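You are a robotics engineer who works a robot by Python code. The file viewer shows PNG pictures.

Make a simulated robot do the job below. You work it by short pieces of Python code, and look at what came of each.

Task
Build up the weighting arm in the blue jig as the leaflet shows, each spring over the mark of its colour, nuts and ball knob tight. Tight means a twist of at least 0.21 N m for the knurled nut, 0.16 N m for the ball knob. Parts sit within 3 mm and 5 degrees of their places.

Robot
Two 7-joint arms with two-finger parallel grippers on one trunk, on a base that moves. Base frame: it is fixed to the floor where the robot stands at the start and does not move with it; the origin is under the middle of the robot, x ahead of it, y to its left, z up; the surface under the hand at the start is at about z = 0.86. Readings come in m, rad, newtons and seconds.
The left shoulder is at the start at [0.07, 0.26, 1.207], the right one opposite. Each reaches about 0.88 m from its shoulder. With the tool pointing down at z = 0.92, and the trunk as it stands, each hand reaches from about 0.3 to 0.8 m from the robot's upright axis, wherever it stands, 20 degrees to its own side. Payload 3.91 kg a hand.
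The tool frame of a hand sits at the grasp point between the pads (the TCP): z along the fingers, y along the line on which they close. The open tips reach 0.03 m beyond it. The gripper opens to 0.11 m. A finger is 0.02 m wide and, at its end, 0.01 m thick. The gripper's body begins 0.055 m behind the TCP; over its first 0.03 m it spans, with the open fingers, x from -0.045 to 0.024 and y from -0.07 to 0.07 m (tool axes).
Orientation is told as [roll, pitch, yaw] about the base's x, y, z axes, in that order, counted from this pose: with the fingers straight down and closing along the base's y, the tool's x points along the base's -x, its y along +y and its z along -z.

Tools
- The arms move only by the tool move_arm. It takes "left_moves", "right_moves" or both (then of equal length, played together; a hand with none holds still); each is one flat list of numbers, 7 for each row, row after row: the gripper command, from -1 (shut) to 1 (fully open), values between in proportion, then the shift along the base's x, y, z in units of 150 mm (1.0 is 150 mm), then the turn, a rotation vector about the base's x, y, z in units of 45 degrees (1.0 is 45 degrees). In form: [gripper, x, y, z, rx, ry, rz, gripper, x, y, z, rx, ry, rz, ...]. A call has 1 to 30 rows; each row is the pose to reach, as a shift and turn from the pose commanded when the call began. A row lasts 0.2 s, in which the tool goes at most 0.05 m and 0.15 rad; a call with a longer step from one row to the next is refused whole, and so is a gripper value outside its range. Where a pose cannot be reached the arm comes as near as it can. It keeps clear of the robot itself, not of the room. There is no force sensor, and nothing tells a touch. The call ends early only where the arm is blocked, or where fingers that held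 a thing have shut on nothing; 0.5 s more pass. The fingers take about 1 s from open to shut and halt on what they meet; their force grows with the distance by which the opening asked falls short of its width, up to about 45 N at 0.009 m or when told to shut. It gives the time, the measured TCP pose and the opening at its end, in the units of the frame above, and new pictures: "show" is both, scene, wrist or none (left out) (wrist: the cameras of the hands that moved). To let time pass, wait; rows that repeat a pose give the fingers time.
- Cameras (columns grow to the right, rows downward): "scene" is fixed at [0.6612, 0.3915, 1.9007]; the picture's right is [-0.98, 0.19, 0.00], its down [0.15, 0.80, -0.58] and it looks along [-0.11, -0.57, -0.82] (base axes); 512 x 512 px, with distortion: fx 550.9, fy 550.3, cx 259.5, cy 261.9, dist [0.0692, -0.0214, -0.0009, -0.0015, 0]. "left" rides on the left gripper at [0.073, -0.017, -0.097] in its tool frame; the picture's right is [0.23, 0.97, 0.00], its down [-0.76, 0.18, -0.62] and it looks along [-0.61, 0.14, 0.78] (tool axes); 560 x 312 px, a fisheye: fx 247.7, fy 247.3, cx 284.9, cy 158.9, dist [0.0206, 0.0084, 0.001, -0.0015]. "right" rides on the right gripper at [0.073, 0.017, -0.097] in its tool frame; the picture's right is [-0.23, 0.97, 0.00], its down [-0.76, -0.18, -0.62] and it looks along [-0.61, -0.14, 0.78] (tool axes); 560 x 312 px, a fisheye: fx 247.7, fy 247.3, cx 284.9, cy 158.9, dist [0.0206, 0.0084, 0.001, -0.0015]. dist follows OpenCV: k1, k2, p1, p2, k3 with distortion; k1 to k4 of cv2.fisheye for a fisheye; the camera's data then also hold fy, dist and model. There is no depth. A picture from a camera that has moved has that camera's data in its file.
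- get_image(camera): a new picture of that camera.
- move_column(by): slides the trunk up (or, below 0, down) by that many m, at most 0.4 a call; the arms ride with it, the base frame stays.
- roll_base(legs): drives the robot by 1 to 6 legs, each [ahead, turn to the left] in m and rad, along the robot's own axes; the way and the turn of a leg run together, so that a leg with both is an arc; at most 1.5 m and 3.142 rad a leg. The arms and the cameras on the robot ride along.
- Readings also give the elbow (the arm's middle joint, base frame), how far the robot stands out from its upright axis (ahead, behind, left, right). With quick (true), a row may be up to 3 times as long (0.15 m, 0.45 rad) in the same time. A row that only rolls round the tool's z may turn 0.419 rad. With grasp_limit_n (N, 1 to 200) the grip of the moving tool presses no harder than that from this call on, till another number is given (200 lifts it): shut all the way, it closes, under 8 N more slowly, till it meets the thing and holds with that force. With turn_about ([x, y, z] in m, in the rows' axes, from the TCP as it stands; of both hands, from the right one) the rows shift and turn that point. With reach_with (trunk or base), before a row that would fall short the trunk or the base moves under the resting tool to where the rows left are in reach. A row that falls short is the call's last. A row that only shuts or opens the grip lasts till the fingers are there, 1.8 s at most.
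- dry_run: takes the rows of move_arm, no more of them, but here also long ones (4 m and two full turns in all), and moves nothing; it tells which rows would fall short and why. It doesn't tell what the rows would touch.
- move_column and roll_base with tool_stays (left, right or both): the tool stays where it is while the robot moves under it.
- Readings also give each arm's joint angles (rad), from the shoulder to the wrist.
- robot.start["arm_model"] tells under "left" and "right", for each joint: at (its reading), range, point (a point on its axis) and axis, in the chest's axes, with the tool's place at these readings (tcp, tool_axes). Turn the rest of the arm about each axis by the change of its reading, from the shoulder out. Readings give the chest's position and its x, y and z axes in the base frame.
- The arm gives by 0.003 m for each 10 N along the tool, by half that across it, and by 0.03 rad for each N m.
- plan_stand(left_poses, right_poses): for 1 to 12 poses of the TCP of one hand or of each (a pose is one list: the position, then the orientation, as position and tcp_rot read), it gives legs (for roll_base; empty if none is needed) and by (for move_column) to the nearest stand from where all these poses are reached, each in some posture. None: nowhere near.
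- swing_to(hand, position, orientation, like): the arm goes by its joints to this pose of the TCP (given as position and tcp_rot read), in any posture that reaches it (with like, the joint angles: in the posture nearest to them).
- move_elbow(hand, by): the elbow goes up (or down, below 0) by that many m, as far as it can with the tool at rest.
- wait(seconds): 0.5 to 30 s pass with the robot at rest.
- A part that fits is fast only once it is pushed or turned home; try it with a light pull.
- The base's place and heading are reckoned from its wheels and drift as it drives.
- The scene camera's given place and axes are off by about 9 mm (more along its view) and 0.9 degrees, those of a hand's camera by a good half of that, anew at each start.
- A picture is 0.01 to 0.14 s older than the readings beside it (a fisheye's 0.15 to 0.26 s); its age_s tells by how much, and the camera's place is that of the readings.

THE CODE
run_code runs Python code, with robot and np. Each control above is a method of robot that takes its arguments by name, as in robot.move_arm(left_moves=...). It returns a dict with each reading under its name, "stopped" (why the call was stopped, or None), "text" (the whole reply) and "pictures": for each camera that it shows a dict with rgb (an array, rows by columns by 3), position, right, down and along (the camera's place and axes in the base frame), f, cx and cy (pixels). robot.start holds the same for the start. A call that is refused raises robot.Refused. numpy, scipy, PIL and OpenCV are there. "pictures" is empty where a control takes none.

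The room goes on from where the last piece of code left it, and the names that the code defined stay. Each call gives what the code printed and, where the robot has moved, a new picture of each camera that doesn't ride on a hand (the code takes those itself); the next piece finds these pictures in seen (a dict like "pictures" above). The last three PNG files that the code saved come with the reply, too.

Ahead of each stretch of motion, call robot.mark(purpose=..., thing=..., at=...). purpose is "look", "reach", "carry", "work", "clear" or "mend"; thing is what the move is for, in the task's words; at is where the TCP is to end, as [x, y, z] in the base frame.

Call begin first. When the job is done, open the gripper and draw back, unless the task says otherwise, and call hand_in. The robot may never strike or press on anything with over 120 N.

Request:
begin()

```text
The code runs in /workdir/runs/start0.
time_s: 0.0
left_position: [0.4535, 0.3571, 1.2176]
left_tcp_rot: [0.0, 0.001, 0.0]
left_finger_gap: 0.1101
left_joint angles: [2.623, 0.693, -2.272, 1.848, -1.459, 0.737, 2.482]
left_elbow: [0.2412, 0.4826, 1.4641]
right_position: [0.4274, -0.4675, 1.2053]
right_tcp_rot: [-0.001, 0.0, 0.001]
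right_finger_gap: 0.1102
right_joint angles: [-0.26, 2.438, 0.311, 1.831, -1.227, 0.775, 2.232]
right_elbow: [0.174, -0.4967, 1.4877]
trunk travel left (down, up): [-0.717, 0.223]
robot x, y, heading: [-0.0019, 0.0018, -0.003]
stands out: [0.507, 0.284, 0.566, 0.579]
chest position: [0.0003, 0.001, 1.2079]
chest axes: [[1.0, 0.0, -0.0001], [0.0, 1.0, 0.0], [0.0001, 0.0, 1.0]]
at 0 s; pictures: scene
```

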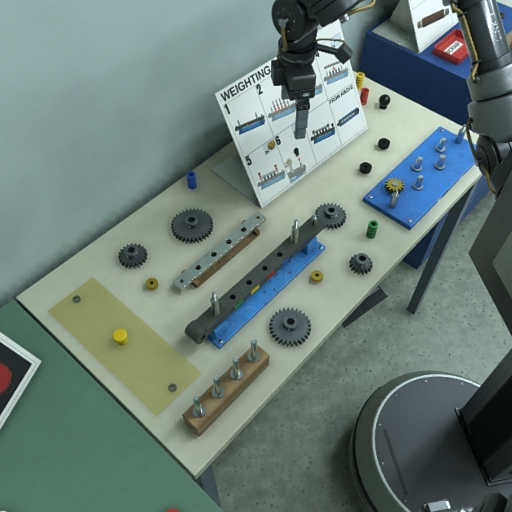

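```python
from PIL import Image
import cv2
print(robot.start.keys())
print(robot.start['text'])
print(robot.start['arm_model'])
r=robot.get_image(camera='scene'); print(r.keys())
P={}
for c in ['scene','left','right']:
    r=robot.get_image(camera=c)
    p=r['pictures'][c]; P[c]=p
    print({k:v for k,v in p.items() if k!='rgb'})
    im=Image.fromarray(p['rgb']); im.resize((im.width*3,im.height*3),Image.LANCZOS).save(c+'.png')
```

```text
dict_keys(['stopped', 'text', 'time_s', 'left_position', 'left_tcp_rot', 'left_finger_gap', 'left_joint angles', 'left_elbow', 'right_position', 'right_tcp_rot', 'right_finger_gap', 'right_joint angles', 'right_elbow', 'trunk travel left (down, up)', 'robot x, y, heading', 'stands out', 'chest position', 'chest axes', 'pictures', 'arm_model'])
time_s: 0.0
left_position: [0.4535, 0.3571, 1.2176]
left_tcp_rot: [0.0, 0.001, 0.0]
left_finger_gap: 0.1101
left_joint angles: [2.623, 0.693, -2.272, 1.848, -1.459, 0.737, 2.482]
left_elbow: [0.2412, 0.4826, 1.4641]
right_position: [0.4274, -0.4675, 1.2053]
right_tcp_rot: [-0.001, 0.0, 0.001]
right_finger_gap: 0.1102
right_joint angles: [-0.26, 2.438, 0.311, 1.831, -1.227, 0.775, 2.232]
right_elbow: [0.174, -0.4967, 1.4877]
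trunk travel left (down, up): [-0.717, 0.223]
robot x, y, heading: [-0.0019, 0.0018, -0.003]
stands out: [0.507, 0.284, 0.566, 0.579]
chest position: [0.0003, 0.001, 1.2079]
chest axes: [[1.0, 0.0, -0.0001], [0.0, 1.0, 0.0], [0.0001, 0.0, 1.0]]
{'left': {'at': [2.62323, 0.69342, -2.2719, 1.84778, -1.45997, 0.73583, 2.48221], 'range': [[-1.15192, 2.96706], [-0.40143, 2.56563], [-2.56563, 2.56563], [0.03491, 2.51327], [-1.46608, 1.46608], [-2.00713, 2.00713], [-3.00197, 3.00197]], 'point': [[0.0698, 0.1878, 0.0001], [0.0698, 0.2602, 0.0001], [0.1131, 0.3328, 0.0759], [0.2389, 0.4839, 0.2561], [0.4119, 0.3262, 0.2579], [0.4531, 0.3581, 0.2005], [0.4531, 0.358, 0.1455]], 'axis': [[0.0, -1.0, 0.0], [-0.8687, 0.0, 0.4953], [-0.3809, -0.6392, -0.668], [0.4596, 0.496, -0.7367], [-0.5858, -0.4541, -0.6713], [-0.6125, 0.7904, -0.0001], [-0.0001, 0.0001, 1.0]], 'slides': [False, False, False, False, False, False, False], 'tcp': [0.4531, 0.358, 0.0105], 'tool_axes': [[-1.0, 0.0001, -0.0001], [0.0001, 1.0, -0.0001], [0.0001, -0.0001, -1.0]]}, 'right': {'at': [-0.25936, 2.43875, 0.31119, 1.83068, -1.22749, 0.7744, 2.23175], 'range': [[-1.15192, 2.96706], [-0.40143, 2.56563], [-2.56563, 2.56563], [0.03491, 2.51327], [-1.46608, 1.46608], [-2.00713, 2.00713], [-3.00197, 3.00197]], 'point': [[0.0698, -0.1877, 0.0001], [0.0698, -0.2601, 0.0001], [0.092, -0.3335, 0.0838], [0.1739, -0.4974, 0.2776], [0.3936, -0.424, 0.2434], [0.4269, -0.4668, 0.188], [0.4269, -0.4668, 0.133]], 'axis': [[0.0, -1.0, 0.0], [-0.9666, 0.0, 0.2563], [0.1956, -0.6463, 0.7376], [-0.1383, 0.7264, 0.6732], [0.4385, -0.5646, 0.6993], [0.7896, 0.6136, 0.0003], [0.0002, 0.0002, -1.0]], 'slides': [False, False, False, False, False, False, False], 'tcp': [0.4269, -0.4667, -0.002], 'tool_axes': [[-1.0, 0.0004, -0.0002], [0.0004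, 1.0, 0.0002], [0.0002, 0.0002, -1.0]]}}
dict_keys(['stopped', 'text', 'taken', 'pictures'])
{'position': array([0.6612, 0.3915, 1.9007]), 'right': array([-0.9825,  0.1864,  0.    ]), 'down': array([ 0.1523,  0.8031, -0.576 ]), 'along': array([-0.1074, -0.5659, -0.8174]), 'f': 550.9, 'cx': 259.5, 'cy': 261.9, 'fy': 550.3, 'dist': array([ 0.0692, -0.0214, -0.0009, -0.0015,  0.    ]), 'model': 'radial', 'age_s': 0.024}
{'position': array([0.3793, 0.3416, 1.3148]), 'right': array([-0.2274,  0.9738,  0.    ]), 'down': array([0.7629, 0.1781, 0.6215]), 'along': array([ 0.6052,  0.1414, -0.7835]), 'f': 247.7, 'cx': 284.9, 'cy': 158.9, 'fy': 247.3, 'dist': array([ 0.0206,  0.0084,  0.001 , -0.0015]), 'model': 'fisheye', 'age_s': 0.245}
{'position': array([ 0.354 , -0.4504,  1.3022]), 'right': array([ 2.285e-01,  9.736e-01, -3.000e-04]), 'down': array([ 0.7609, -0.1784,  0.6239]), 'along': array([ 0.6074, -0.1428, -0.7814]), 'f': 247.7, 'cx': 284.9, 'cy': 158.9, 'fy': 247.3, 'dist': array([ 0.0206,  0.0084,  0.001 , -0.0015]), 'model': 'fisheye', 'age_s': 0.187}
at 0 s; pictures: scene.png, left.png, right.png
```

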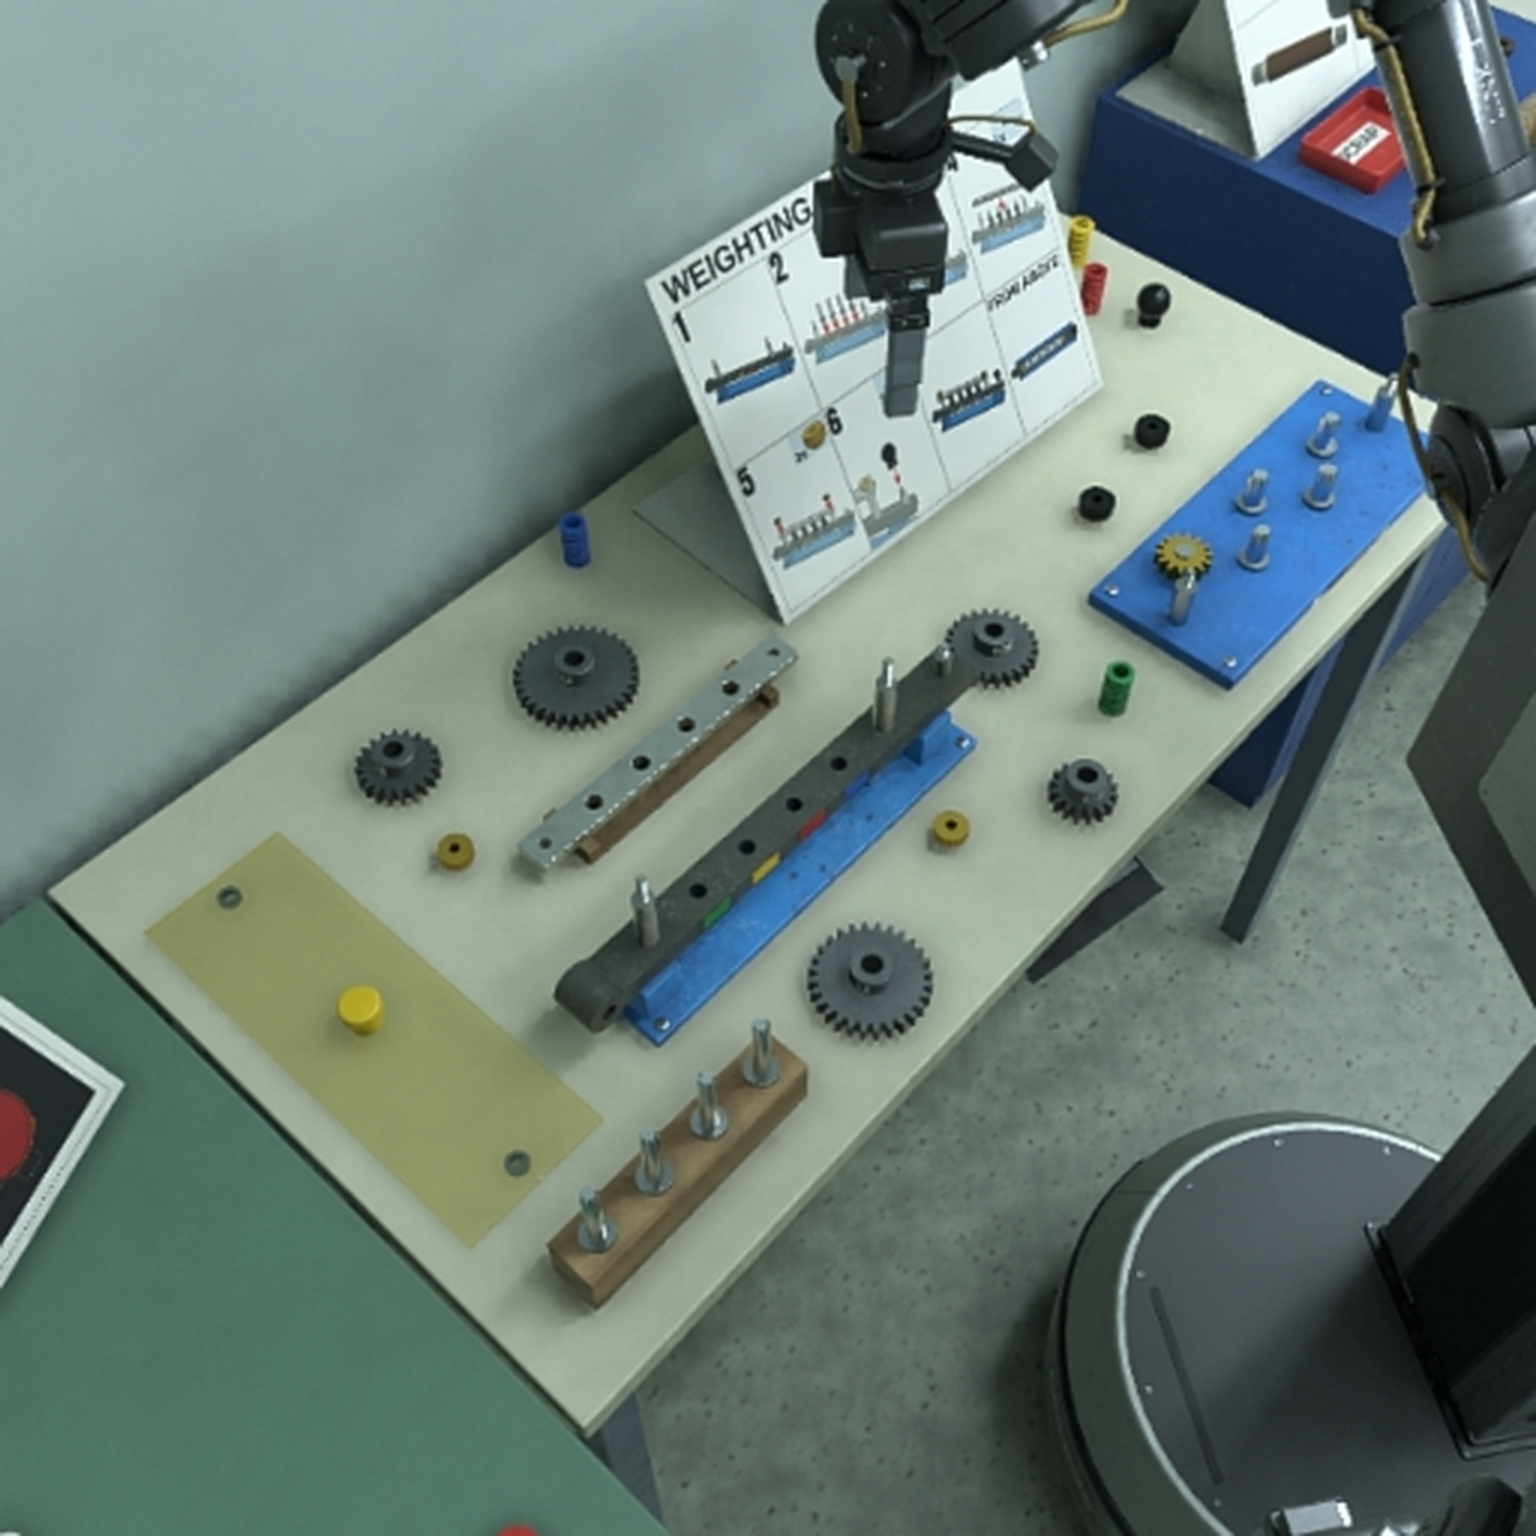

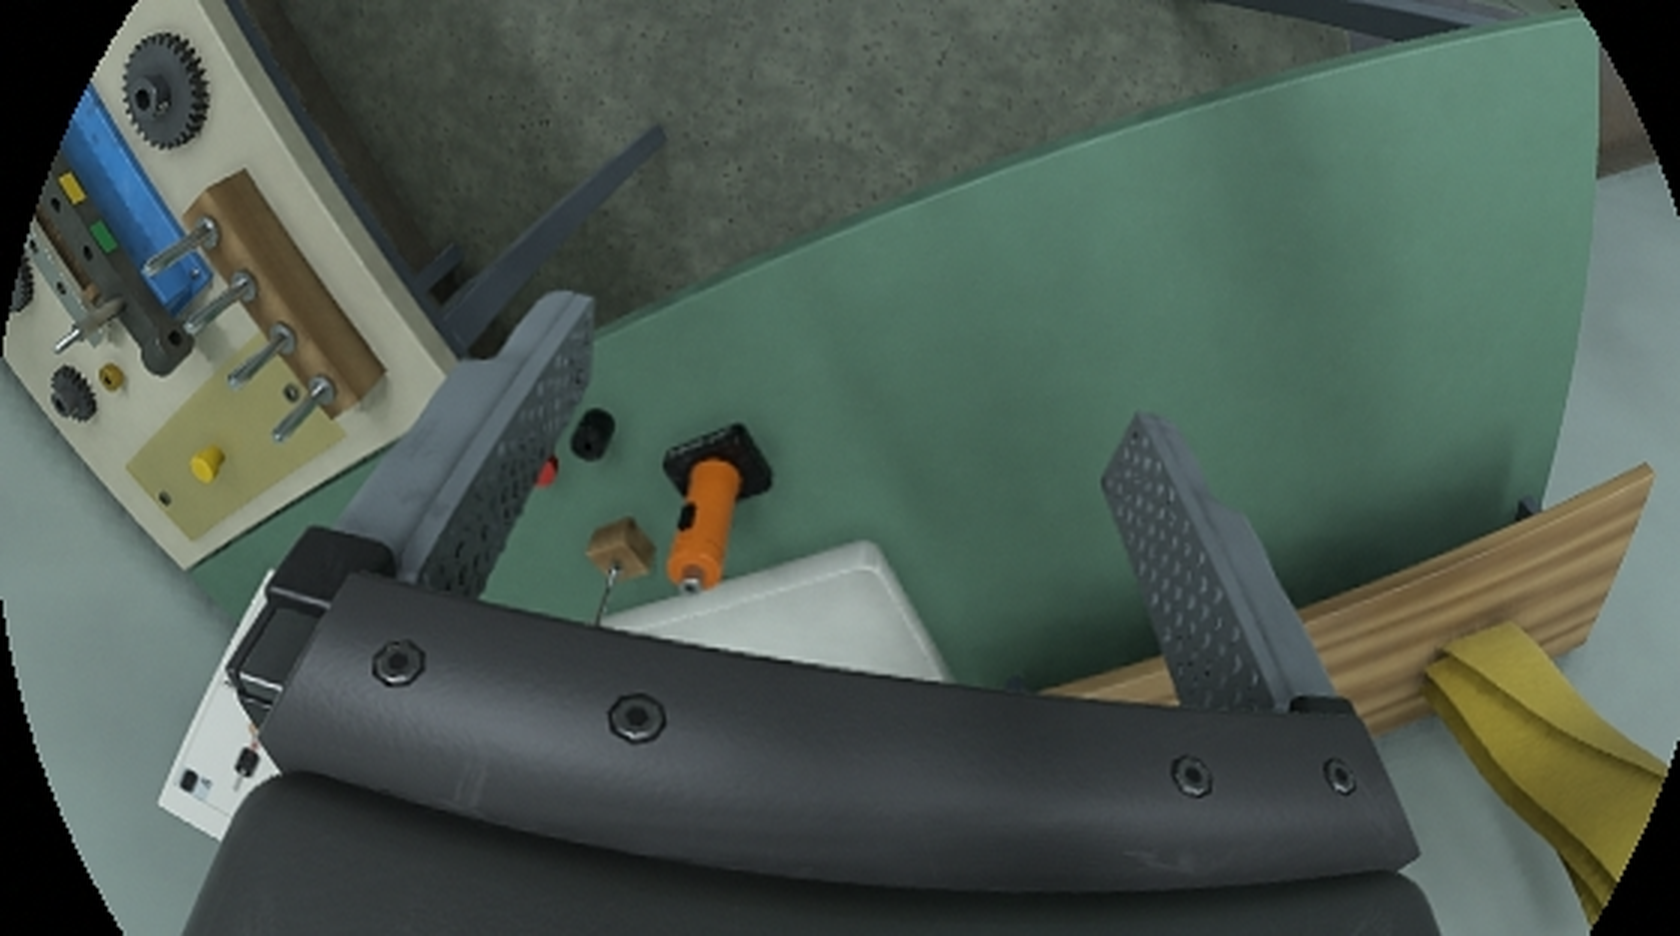

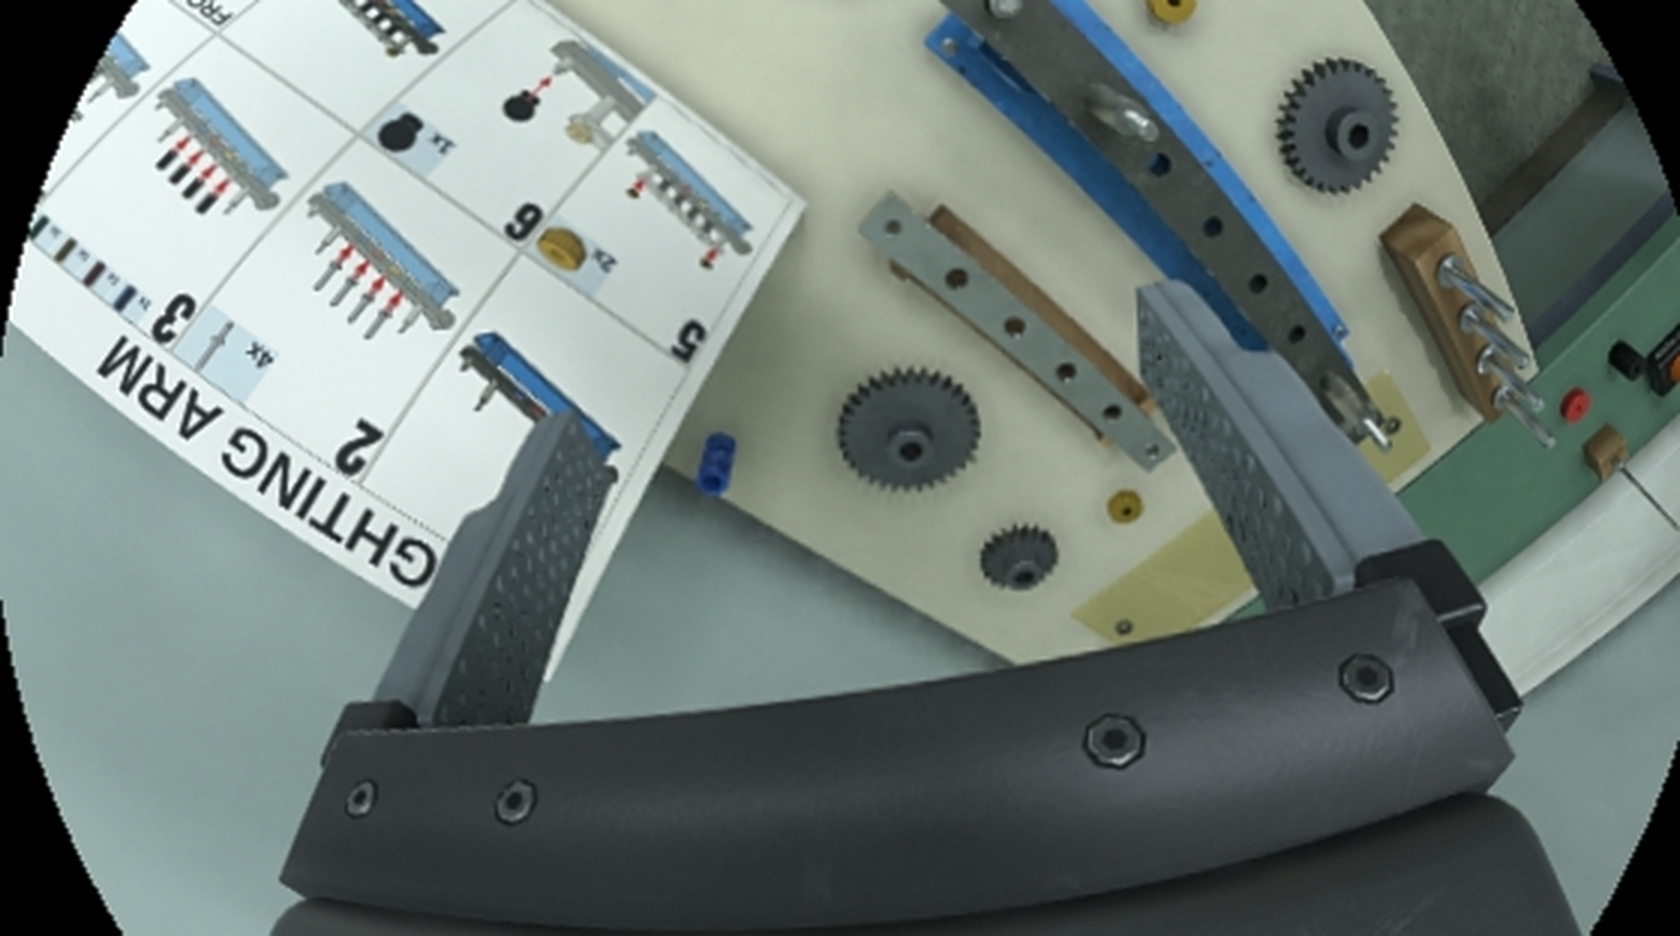

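```python
from scipy.spatial.transform import Rotation as Rot
def K_of(p): return np.array([[p['f'],0,p['cx']],[0,p['fy'],p['cy']],[0,0,1.]])
def Rc(p): return np.stack([p['right'],p['down'],p['along']],1)
def rays(p,uv):
    uv=np.asarray(uv,float).reshape(-1,1,2)
    if p['model']=='fisheye':
        x=(uv[:,0,0]-p['cx'])/p['f']; y=(uv[:,0,1]-p['cy'])/p['fy']
        td=np.hypot(x,y); t=td.copy(); k=p['dist']
        for i in range(20):
            t=td/(1+k[0]*t**2+k[1]*t**4+k[2]*t**6+k[3]*t**8)
        s=np.sin(t)/np.maximum(td,1e-9)
        d=np.stack([x*s,y*s,np.cos(t)],1)
    else:
        n=cv2.undistortPoints(uv,K_of(p),p['dist']).reshape(-1,2)
        d=np.c_[n,np.ones(len(n))]
    d=d@Rc(p).T
    return d/np.linalg.norm(d,axis=1,keepdims=True)
def proj(p,X):
    X=np.asarray(X,float).reshape(-1,3)
    c=(X-p['position'])@Rc(p)
    if p['model']=='fisheye':
        r=np.hypot(c[:,0],c[:,1]); t=np.arctan2(r,c[:,2]); k=p['dist']
        td=t*(1+k[0]*t**2+k[1]*t**4+k[2]*t**6+k[3]*t**8)
        s=td/np.maximum(r,1e-9)
        return np.stack([c[:,0]*s*p['f']+p['cx'],c[:,1]*s*p['fy']+p['cy']],1)
    x=c[:,0]/c[:,2]; y=c[:,1]/c[:,2]; k1,k2,p1,p2,k3=p['dist']; r2=x*x+y*y
    g=1+k1*r2+k2*r2**2+k3*r2**3
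    xd=x*g+2*p1*x*y+p2*(r2+2*x*x); yd=y*g+p1*(r2+2*y*y)+2*p2*x*y
    return np.stack([xd*p['f']+p['cx'],yd*p['fy']+p['cy']],1)
def onz(p,uv,z):
    d=rays(p,uv); t=(z-p['position'][2])/d[:,2]
    return p['position']+d*t[:,None]
def tri(obs):
    A=np.zeros((3,3)); b=np.zeros(3)
    for p,uv in obs:
        d=rays(p,uv)[0]; M=np.eye(3)-np.outer(d,d); A+=M; b+=M@p['position']
    X=np.linalg.solve(A,b)
    return X,[ (proj(p,X)[0]-np.array(uv)).round(1) for p,uv in obs]
def crop(p,u0,v0,u1,v1,s,name,rot=0,grid=None):
    rgb=p['rgb'] if isinstance(p,dict) else p
    im=Image.fromarray(rgb).crop((u0,v0,u1,v1)); im=im.resize((im.width*s,im.height*s),Image.BICUBIC)
    if grid:
        a=np.array(im)
        for u in range(int(np.ceil(u0/grid)*grid),u1,grid):
            x=int((u-u0+.5)*s); cv2.line(a,(x,0),(x,8),(255,255,0),1); cv2.putText(a,str(u),(x-12,22),0,.45,(255,255,0),1)
            for v in range(int(np.ceil(v0/grid)*grid),v1,grid):
                y=int((v-v0+.5)*s); cv2.circle(a,(x,y),1,(255,0,255),-1)
        for v in range(int(np.ceil(v0/grid)*grid),v1,grid):
            y=int((v-v0+.5)*s); cv2.line(a,(0,y),(8,y),(255,255,0),1); cv2.putText(a,str(v),(10,y+5),0,.45,(255,255,0),1)
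        im=Image.fromarray(a)
    if rot: im=im.rotate(rot,Image.BICUBIC,expand=True)
    im.save(name)
P0=dict(P)
crop(P['right'],0,0,280,240,6,'a.png',rot=180+38)
crop(P['scene'],205,10,385,215,8,'b.png')
```

```text
at 0 s; pictures: b.png
```

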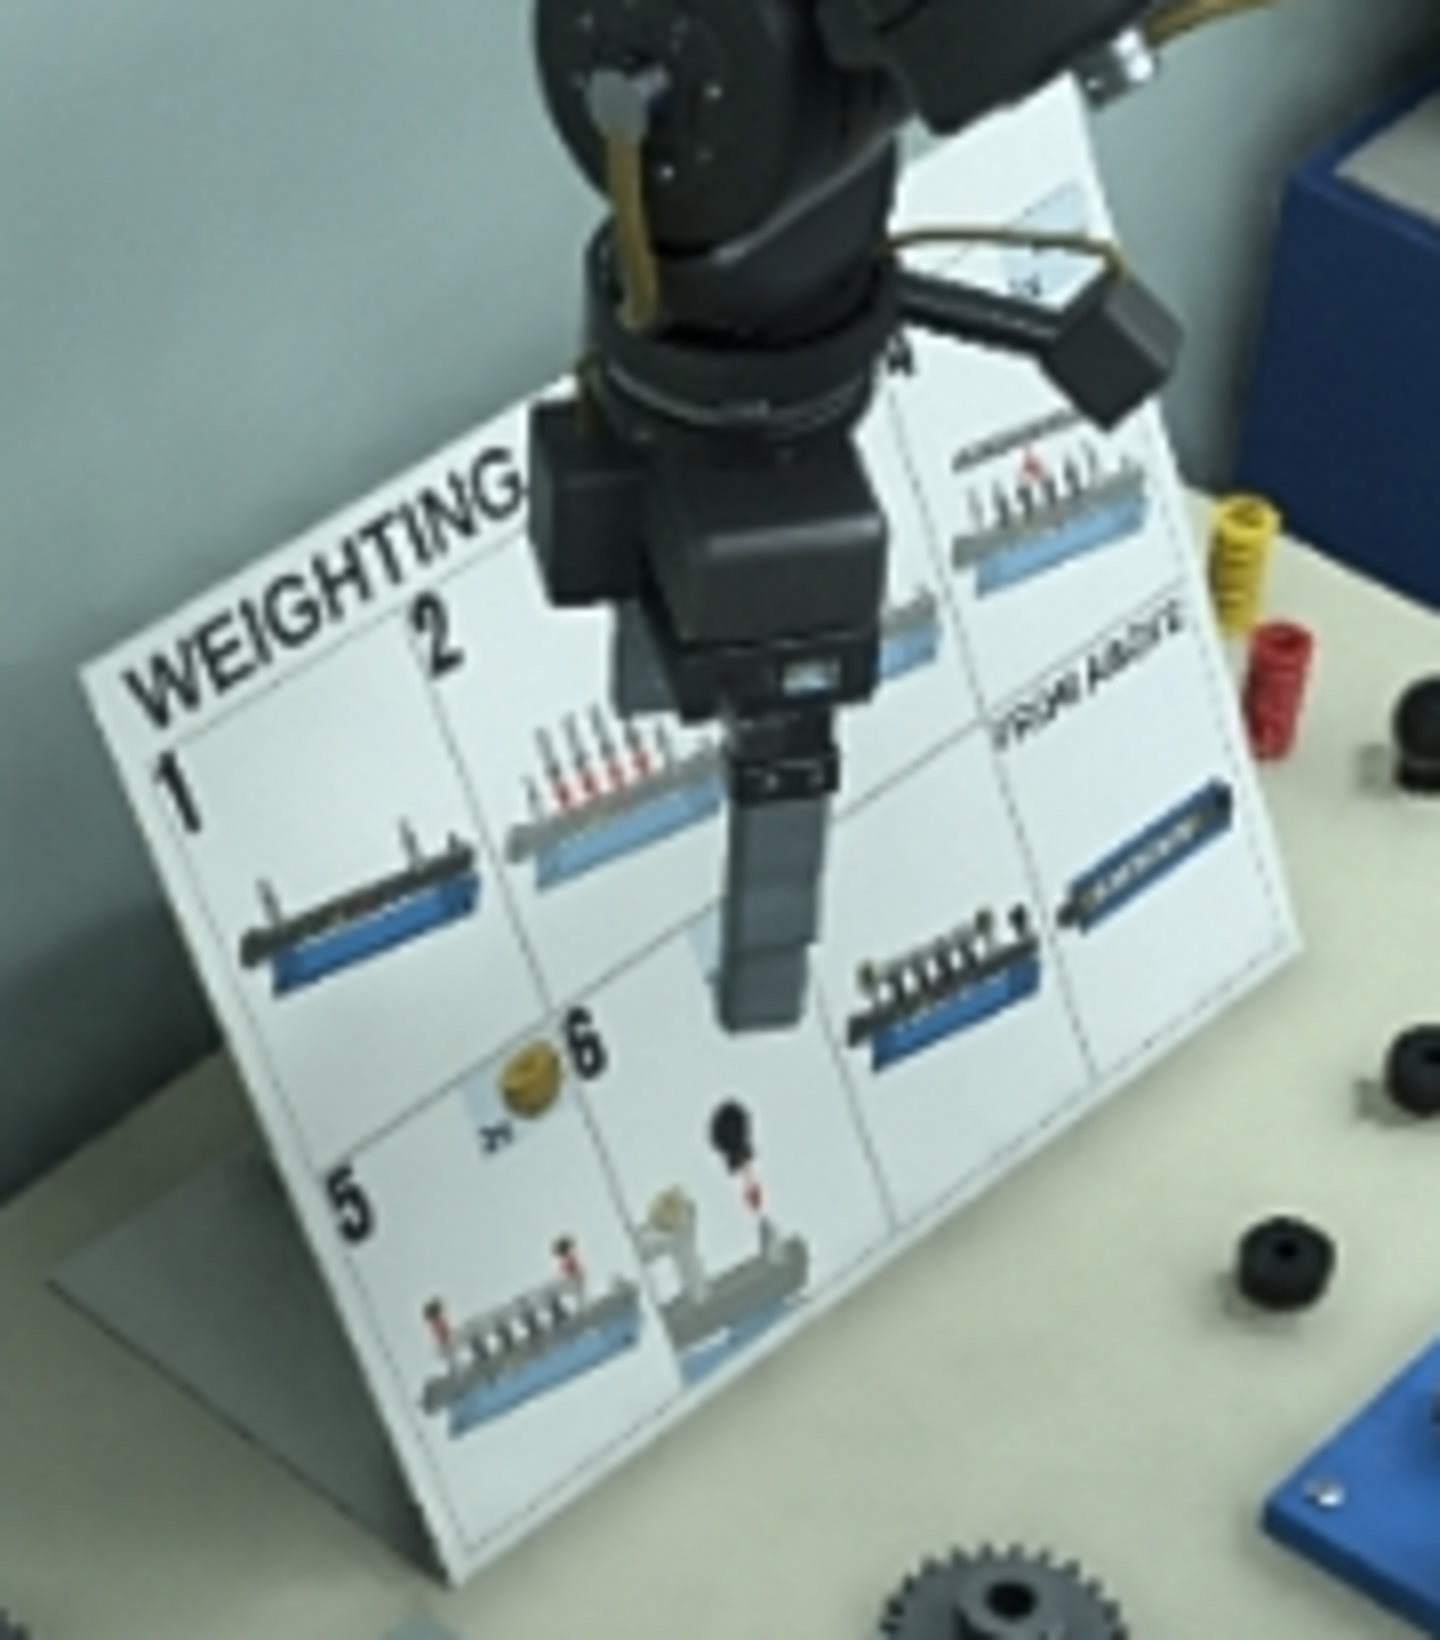

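View /workdir/runs/start0/a.png

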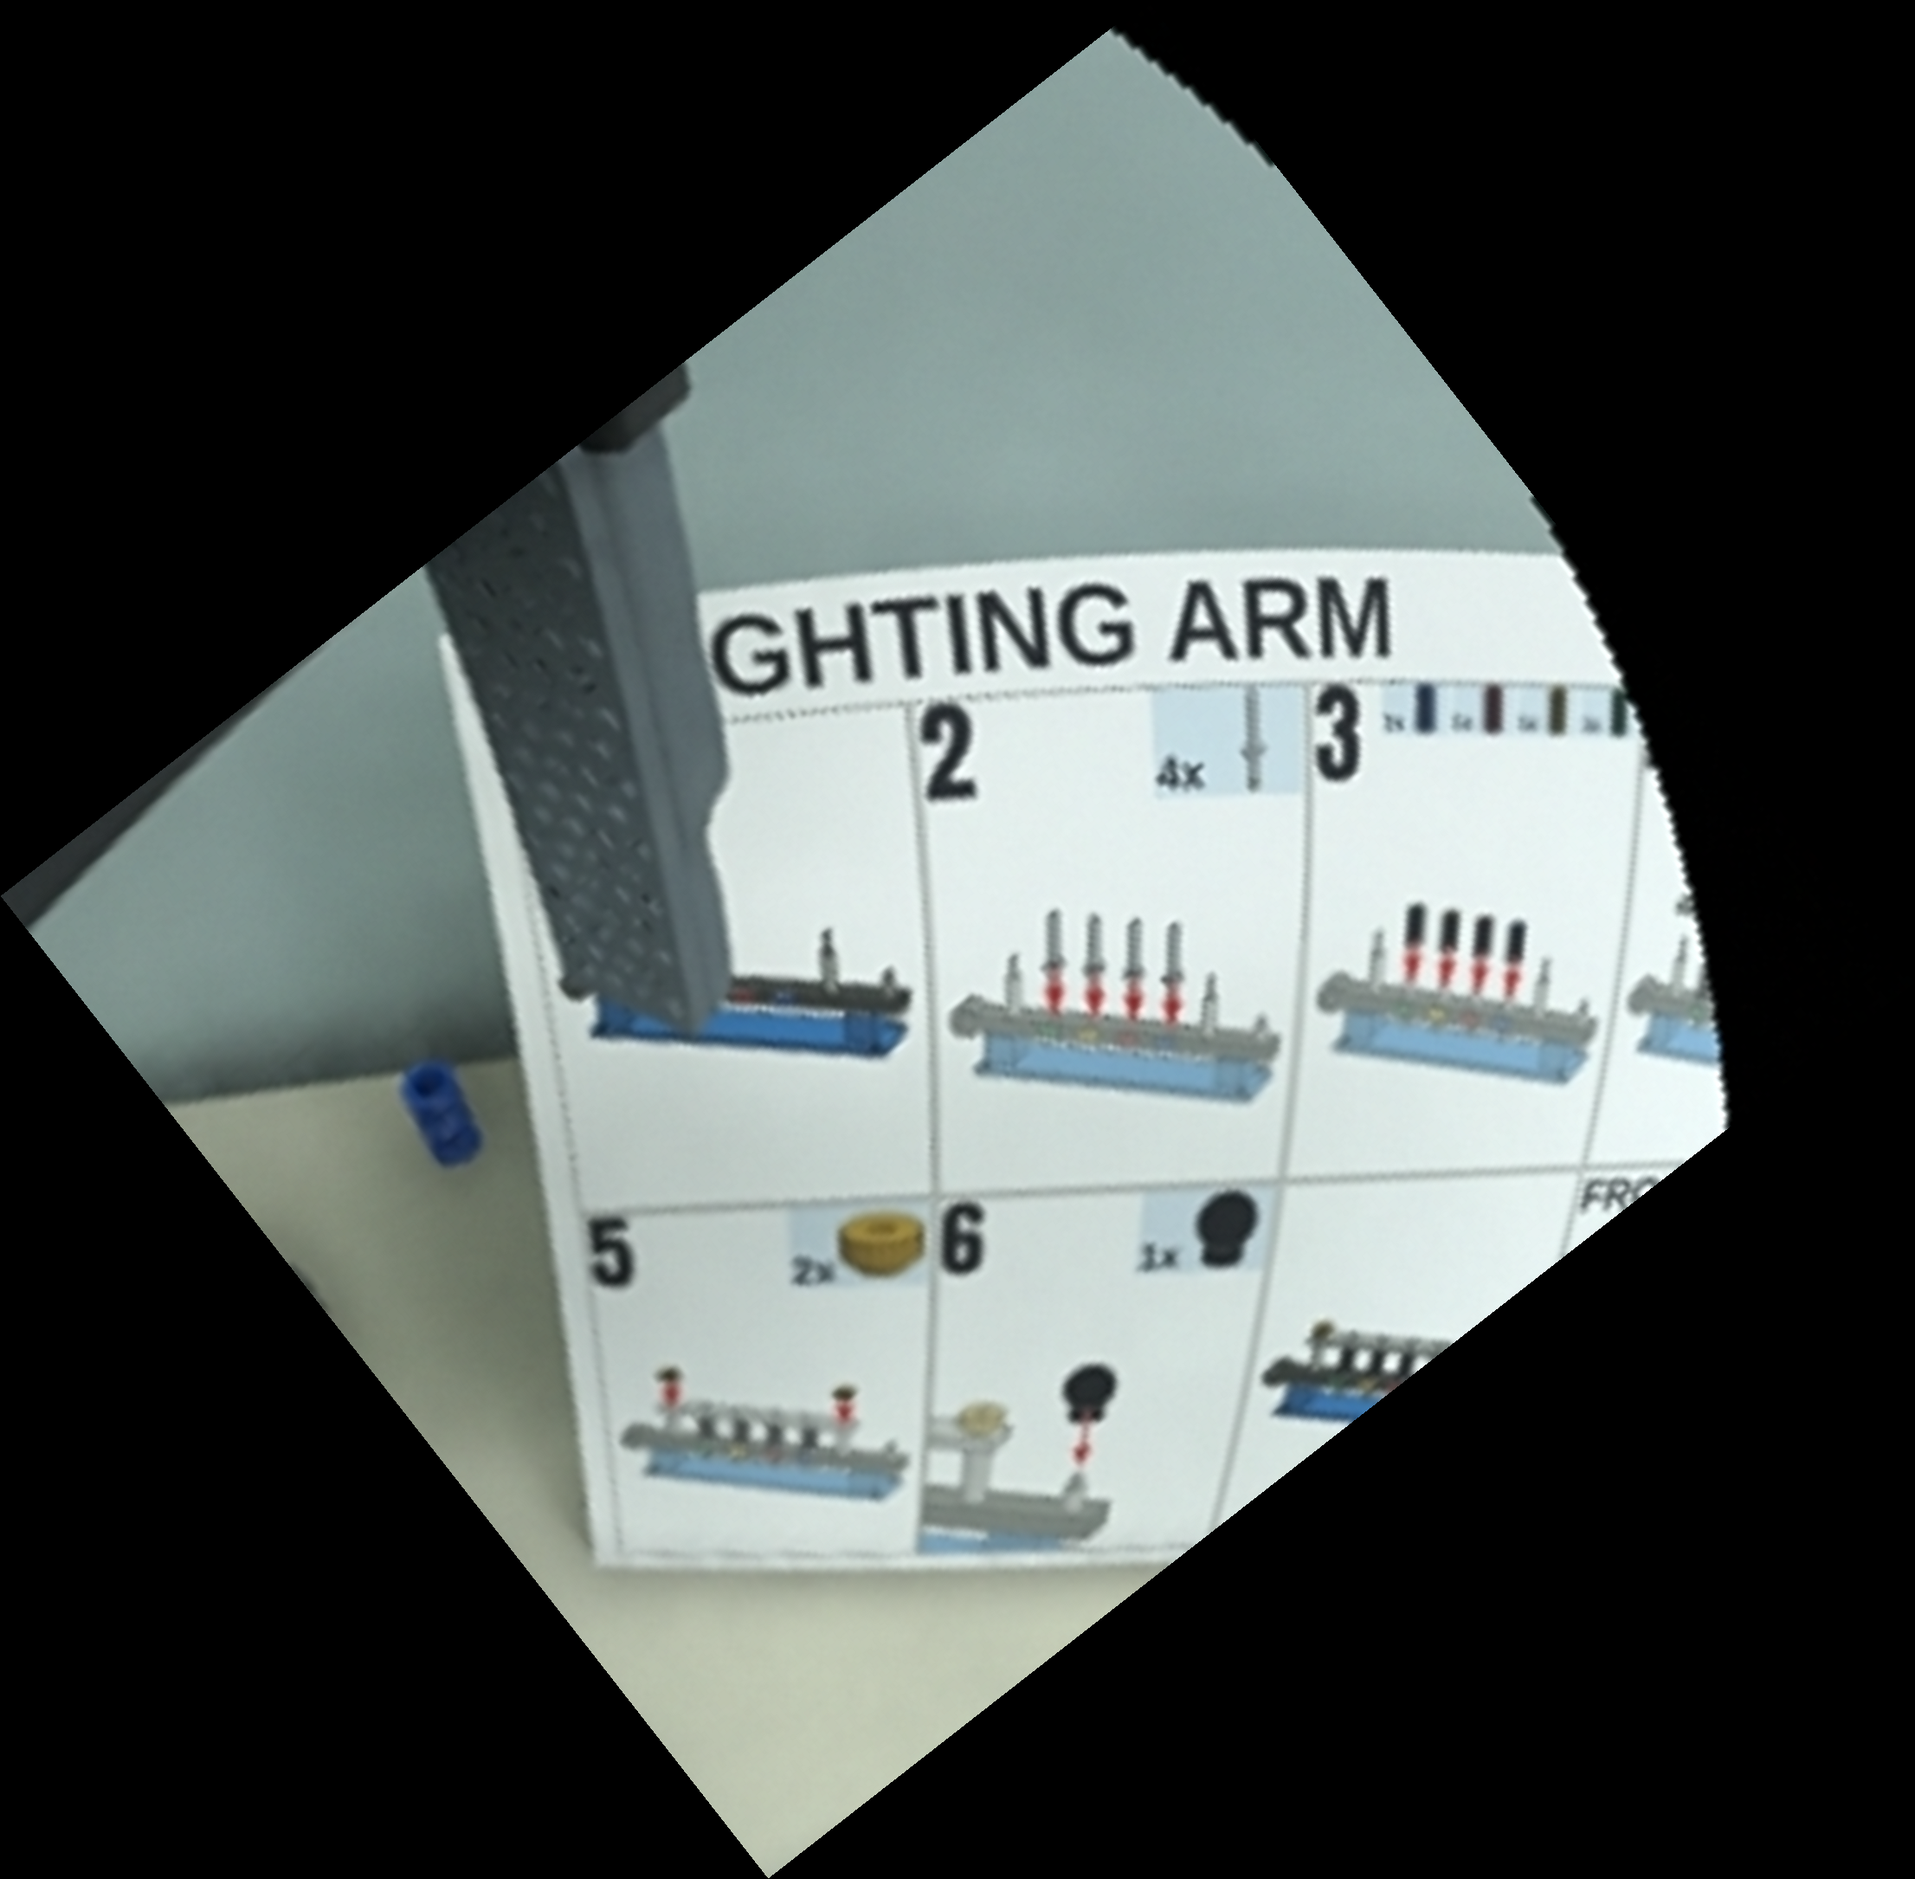

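```python
def avgimg(c,n=6):
    ps=[robot.get_image(camera=c)['pictures'][c] for i in range(n)]
    p=dict(ps[-1]); A=np.stack([q['rgb'].astype(float) for q in ps])
    p['rgb']=A.mean(0).round().astype(np.uint8); p['sd']=A.std(0).mean()
    return p
for c in ['scene','left','right']:
    P0[c]=avgimg(c); print(P0[c]['sd'],P0[c]['position'])
crop(P0['scene'],160,190,360,370,7,'a.png',grid=10)
crop(P0['scene'],160,320,300,450,8,'b.png',grid=10)
crop(P0['right'],270,0,540,200,6,'c.png',grid=10)
```

```text
0.6629229964212545 [0.6612 0.3915 1.9007]
4.304305762780085 [0.3793 0.3416 1.3148]
2.490182802970818 [ 0.354  -0.4504  1.3022]
at 0 s; pictures: a.png, b.png, c.png
```

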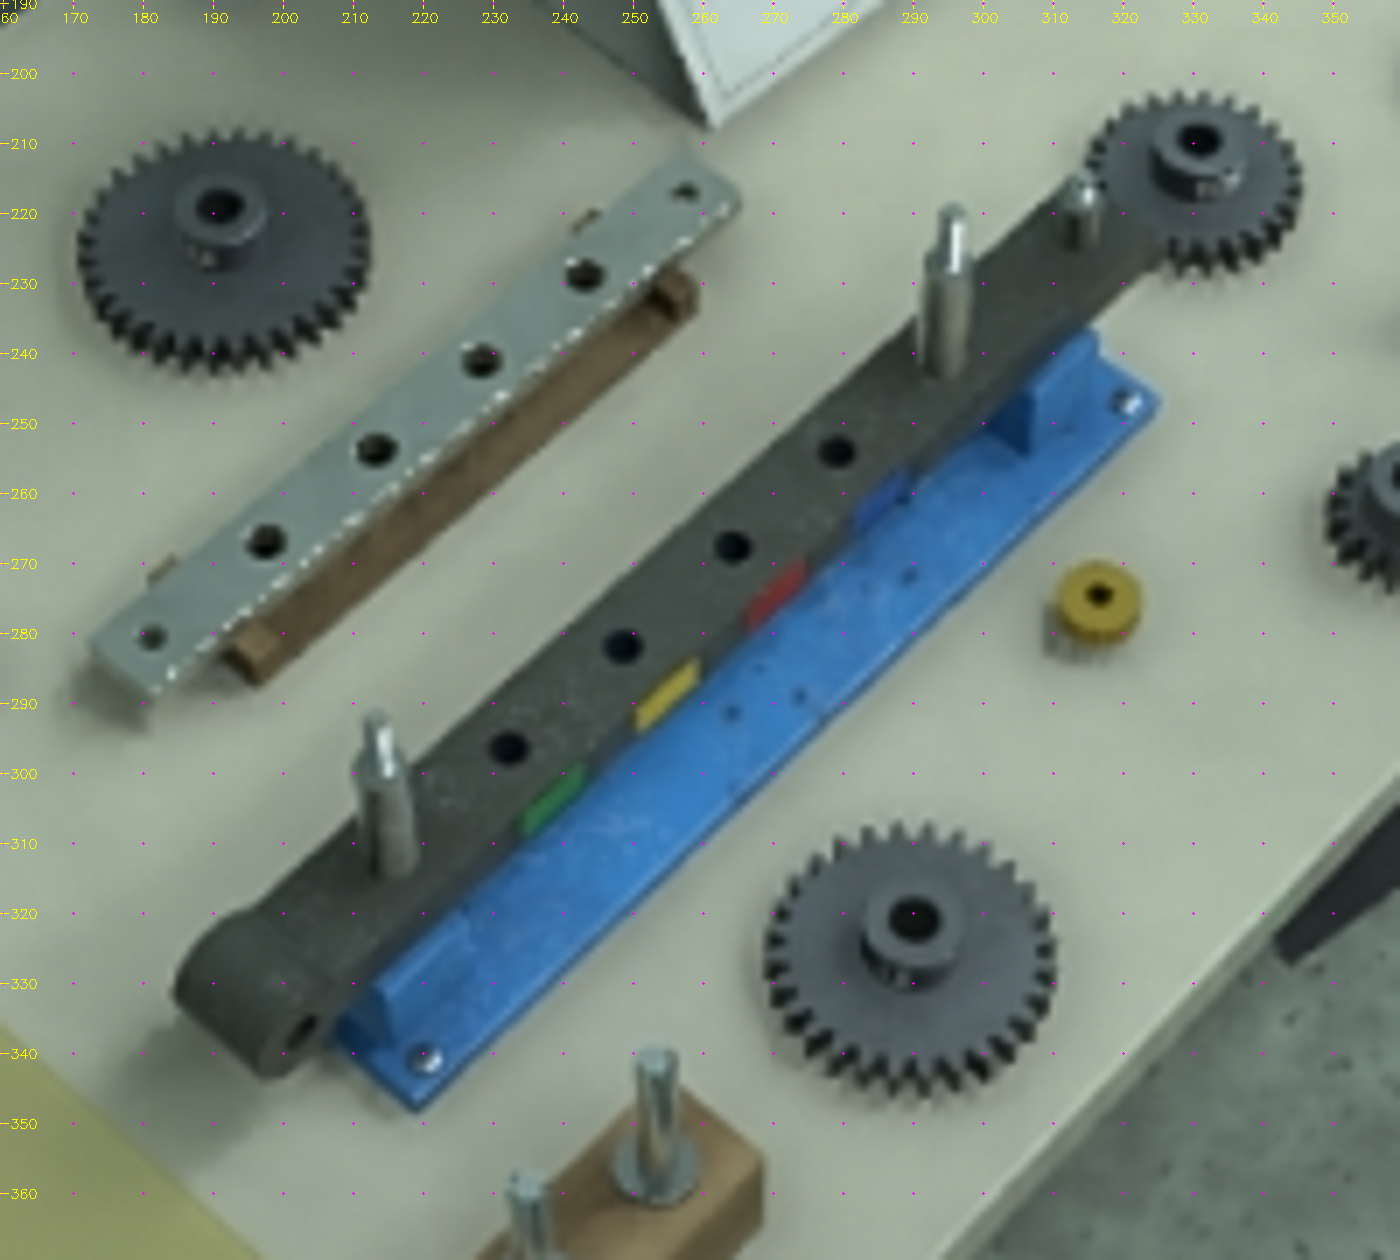

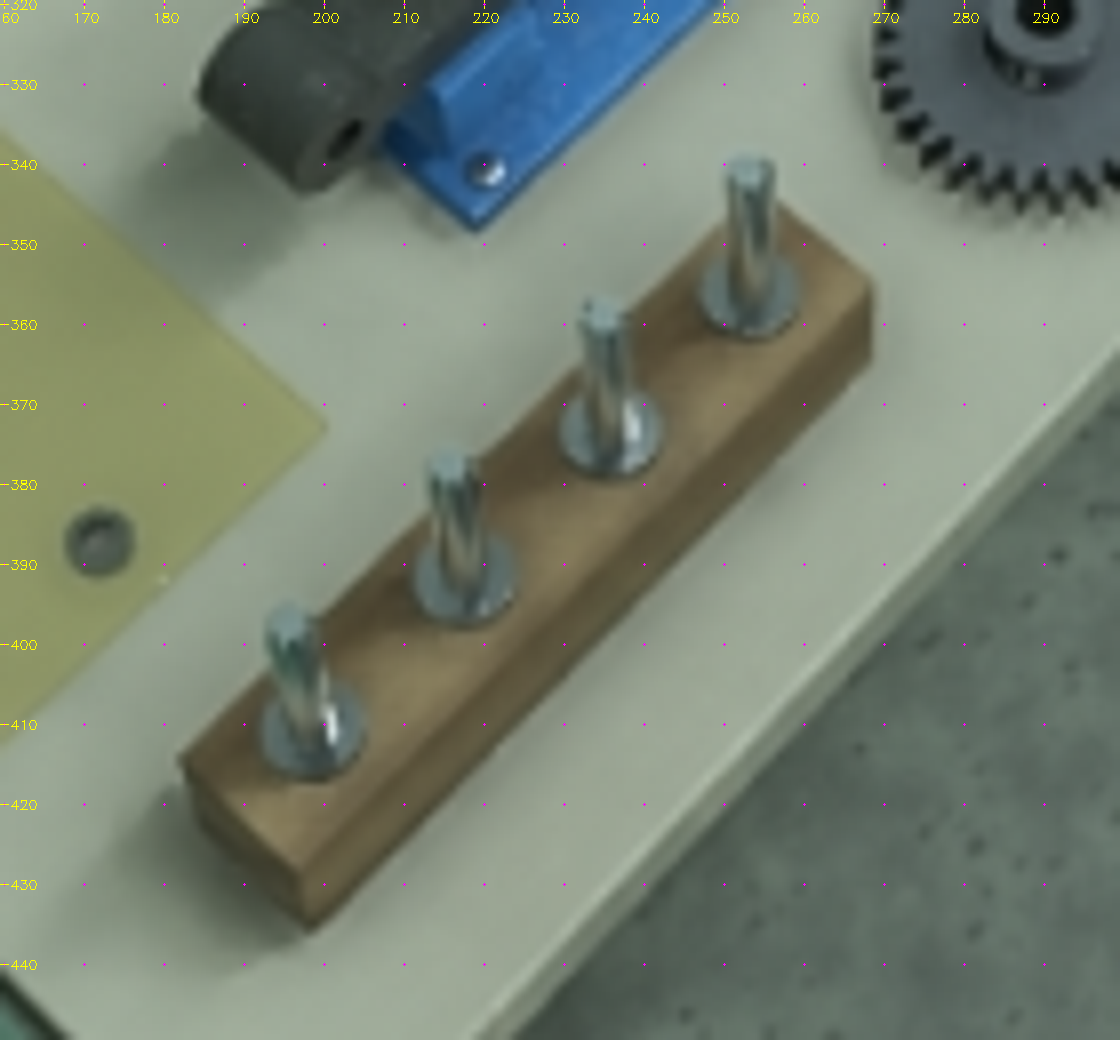

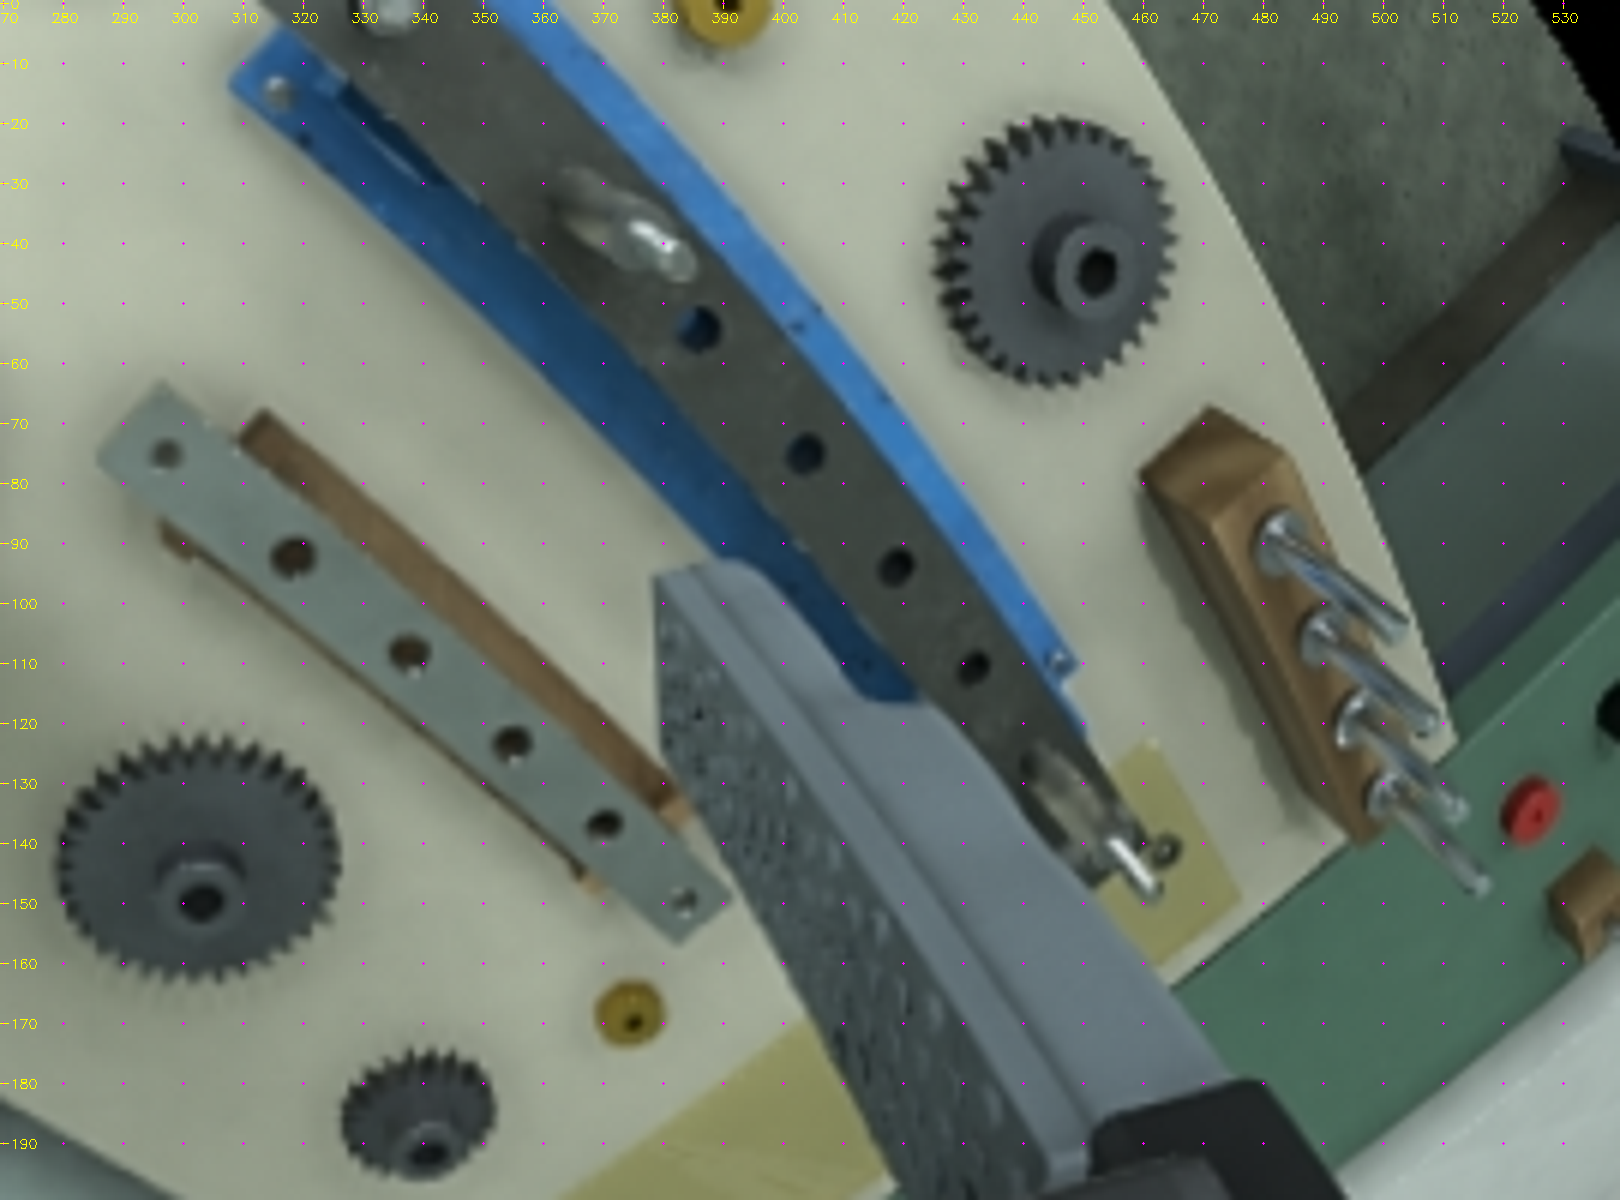

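```python
crop(P0['left'],0,0,170,200,7,'a.png',grid=10)
crop(P0['scene'],330,55,490,285,6,'b.png',grid=10)
S,L,Rr=P0['scene'],P0['left'],P0['right']
def cp(u0,v0,s): return lambda x,y:(u0+x/s-.5,v0+y/s-.5)
a=cp(160,190,7); b=cp(160,320,8); c=cp(270,0,6)
F={'hB':[(S,a(837,452)),(Rr,c(699,329))],
'hR':[(S,a(733,548)),(Rr,c(805,454))],
'hY':[(S,a(623,647)),(Rr,c(896,566))],
'hG':[(S,a(509,749)),(Rr,c(973,667))],
'b0':[(S,a(685,192)),(Rr,c(166,454))],
'b1':[(S,a(585,275)),(Rr,c(293,557))],
'b2':[(S,a(482,361)),(Rr,c(409,654))],
'b3':[(S,a(376,451)),(Rr,c(513,744))],
'b4':[(S,a(266,542)),(Rr,c(604,825))],
'b5':[(S,a(152,638)),(Rr,c(684,901))],
'g1':[(S,a(915,919)),(Rr,c(1097,271))],
'g2':[(S,a(221,206)),(Rr,c(201,904))],
'p1top':[(S,b(750,172)),(Rr,c(1396,626))],
'p2top':[(S,b(604,313)),(Rr,c(1428,719))],
'p3top':[(S,b(451,465)),(Rr,c(1456,805))],
'p4top':[(S,b(289,621)),(Rr,c(1479,884))],
'postB':[(S,a(953,214)),(Rr,c(679,263))],
'postG':[(S,a(377,722)),(Rr,c(1152,893))],
}
for k,o in F.items():
    X,e=tri(o); print(k,X.round(4),e)
```

```text
hB [ 0.4833 -0.3086  0.9075] [array([0.3, 0.1]), array([-0.1,  0.4])]
hR [ 0.5239 -0.2774  0.9096] [array([-0.1, -0. ]), array([ 0.1, -0.1])]
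hY [ 0.5643 -0.2464  0.9113] [array([-0.1, -0. ]), array([ 0.1, -0.1])]
hG [ 0.6044 -0.2158  0.9129] [array([-0.1, -0. ]), array([ 0.1, -0.1])]
b0 [ 0.5065 -0.4624  0.8623] [array([-0.8, -0.4]), array([ 0.4, -1.1])]
b1 [ 0.5476 -0.43    0.8656] [array([-0.9, -0.5]), array([ 0.5, -1.2])]
b2 [ 0.5883 -0.3979  0.8685] [array([-0.9, -0.6]), array([ 0.5, -1.2])]
b3 [ 0.6287 -0.366   0.8706] [array([-1. , -0.7]), array([ 0.5, -1.2])]
b4 [ 0.6686 -0.3351  0.8722] [array([-0.9, -0.6]), array([ 0.5, -1.1])]
b5 [ 0.7089 -0.3044  0.8735] [array([-1.1, -0.8]), array([ 0.6, -1.2])]
g1 [ 0.4889 -0.155   0.8761] [array([1.2, 0.2]), array([-0.4,  1.2])]
g2 [ 0.668  -0.4817  0.8722] [array([-1.7, -1.6]), array([ 1.2, -2.3])]
p1top [ 0.5822 -0.0788  0.9639] [array([0.9, 0.3]), array([-0.3,  0.8])]
p2top [ 0.6218 -0.0496  0.9637] [array([0.9, 0.3]), array([-0.3,  0.8])]
p3top [ 0.6621 -0.0193  0.9642] [array([0.7, 0.2]), array([-0.2,  0.5])]
p4top [0.7026 0.0105 0.9656] [array([0.4, 0.2]), array([-0.1,  0.3])]
postB [ 0.4429 -0.3388  0.9813] [array([0.2, 0. ]), array([-0.1,  0.3])]
postG [ 0.6445 -0.1843  0.9908] [array([-0.6, -0.4]), array([ 0.3, -0.7])]
at 0 s; pictures: a.png, b.png
```

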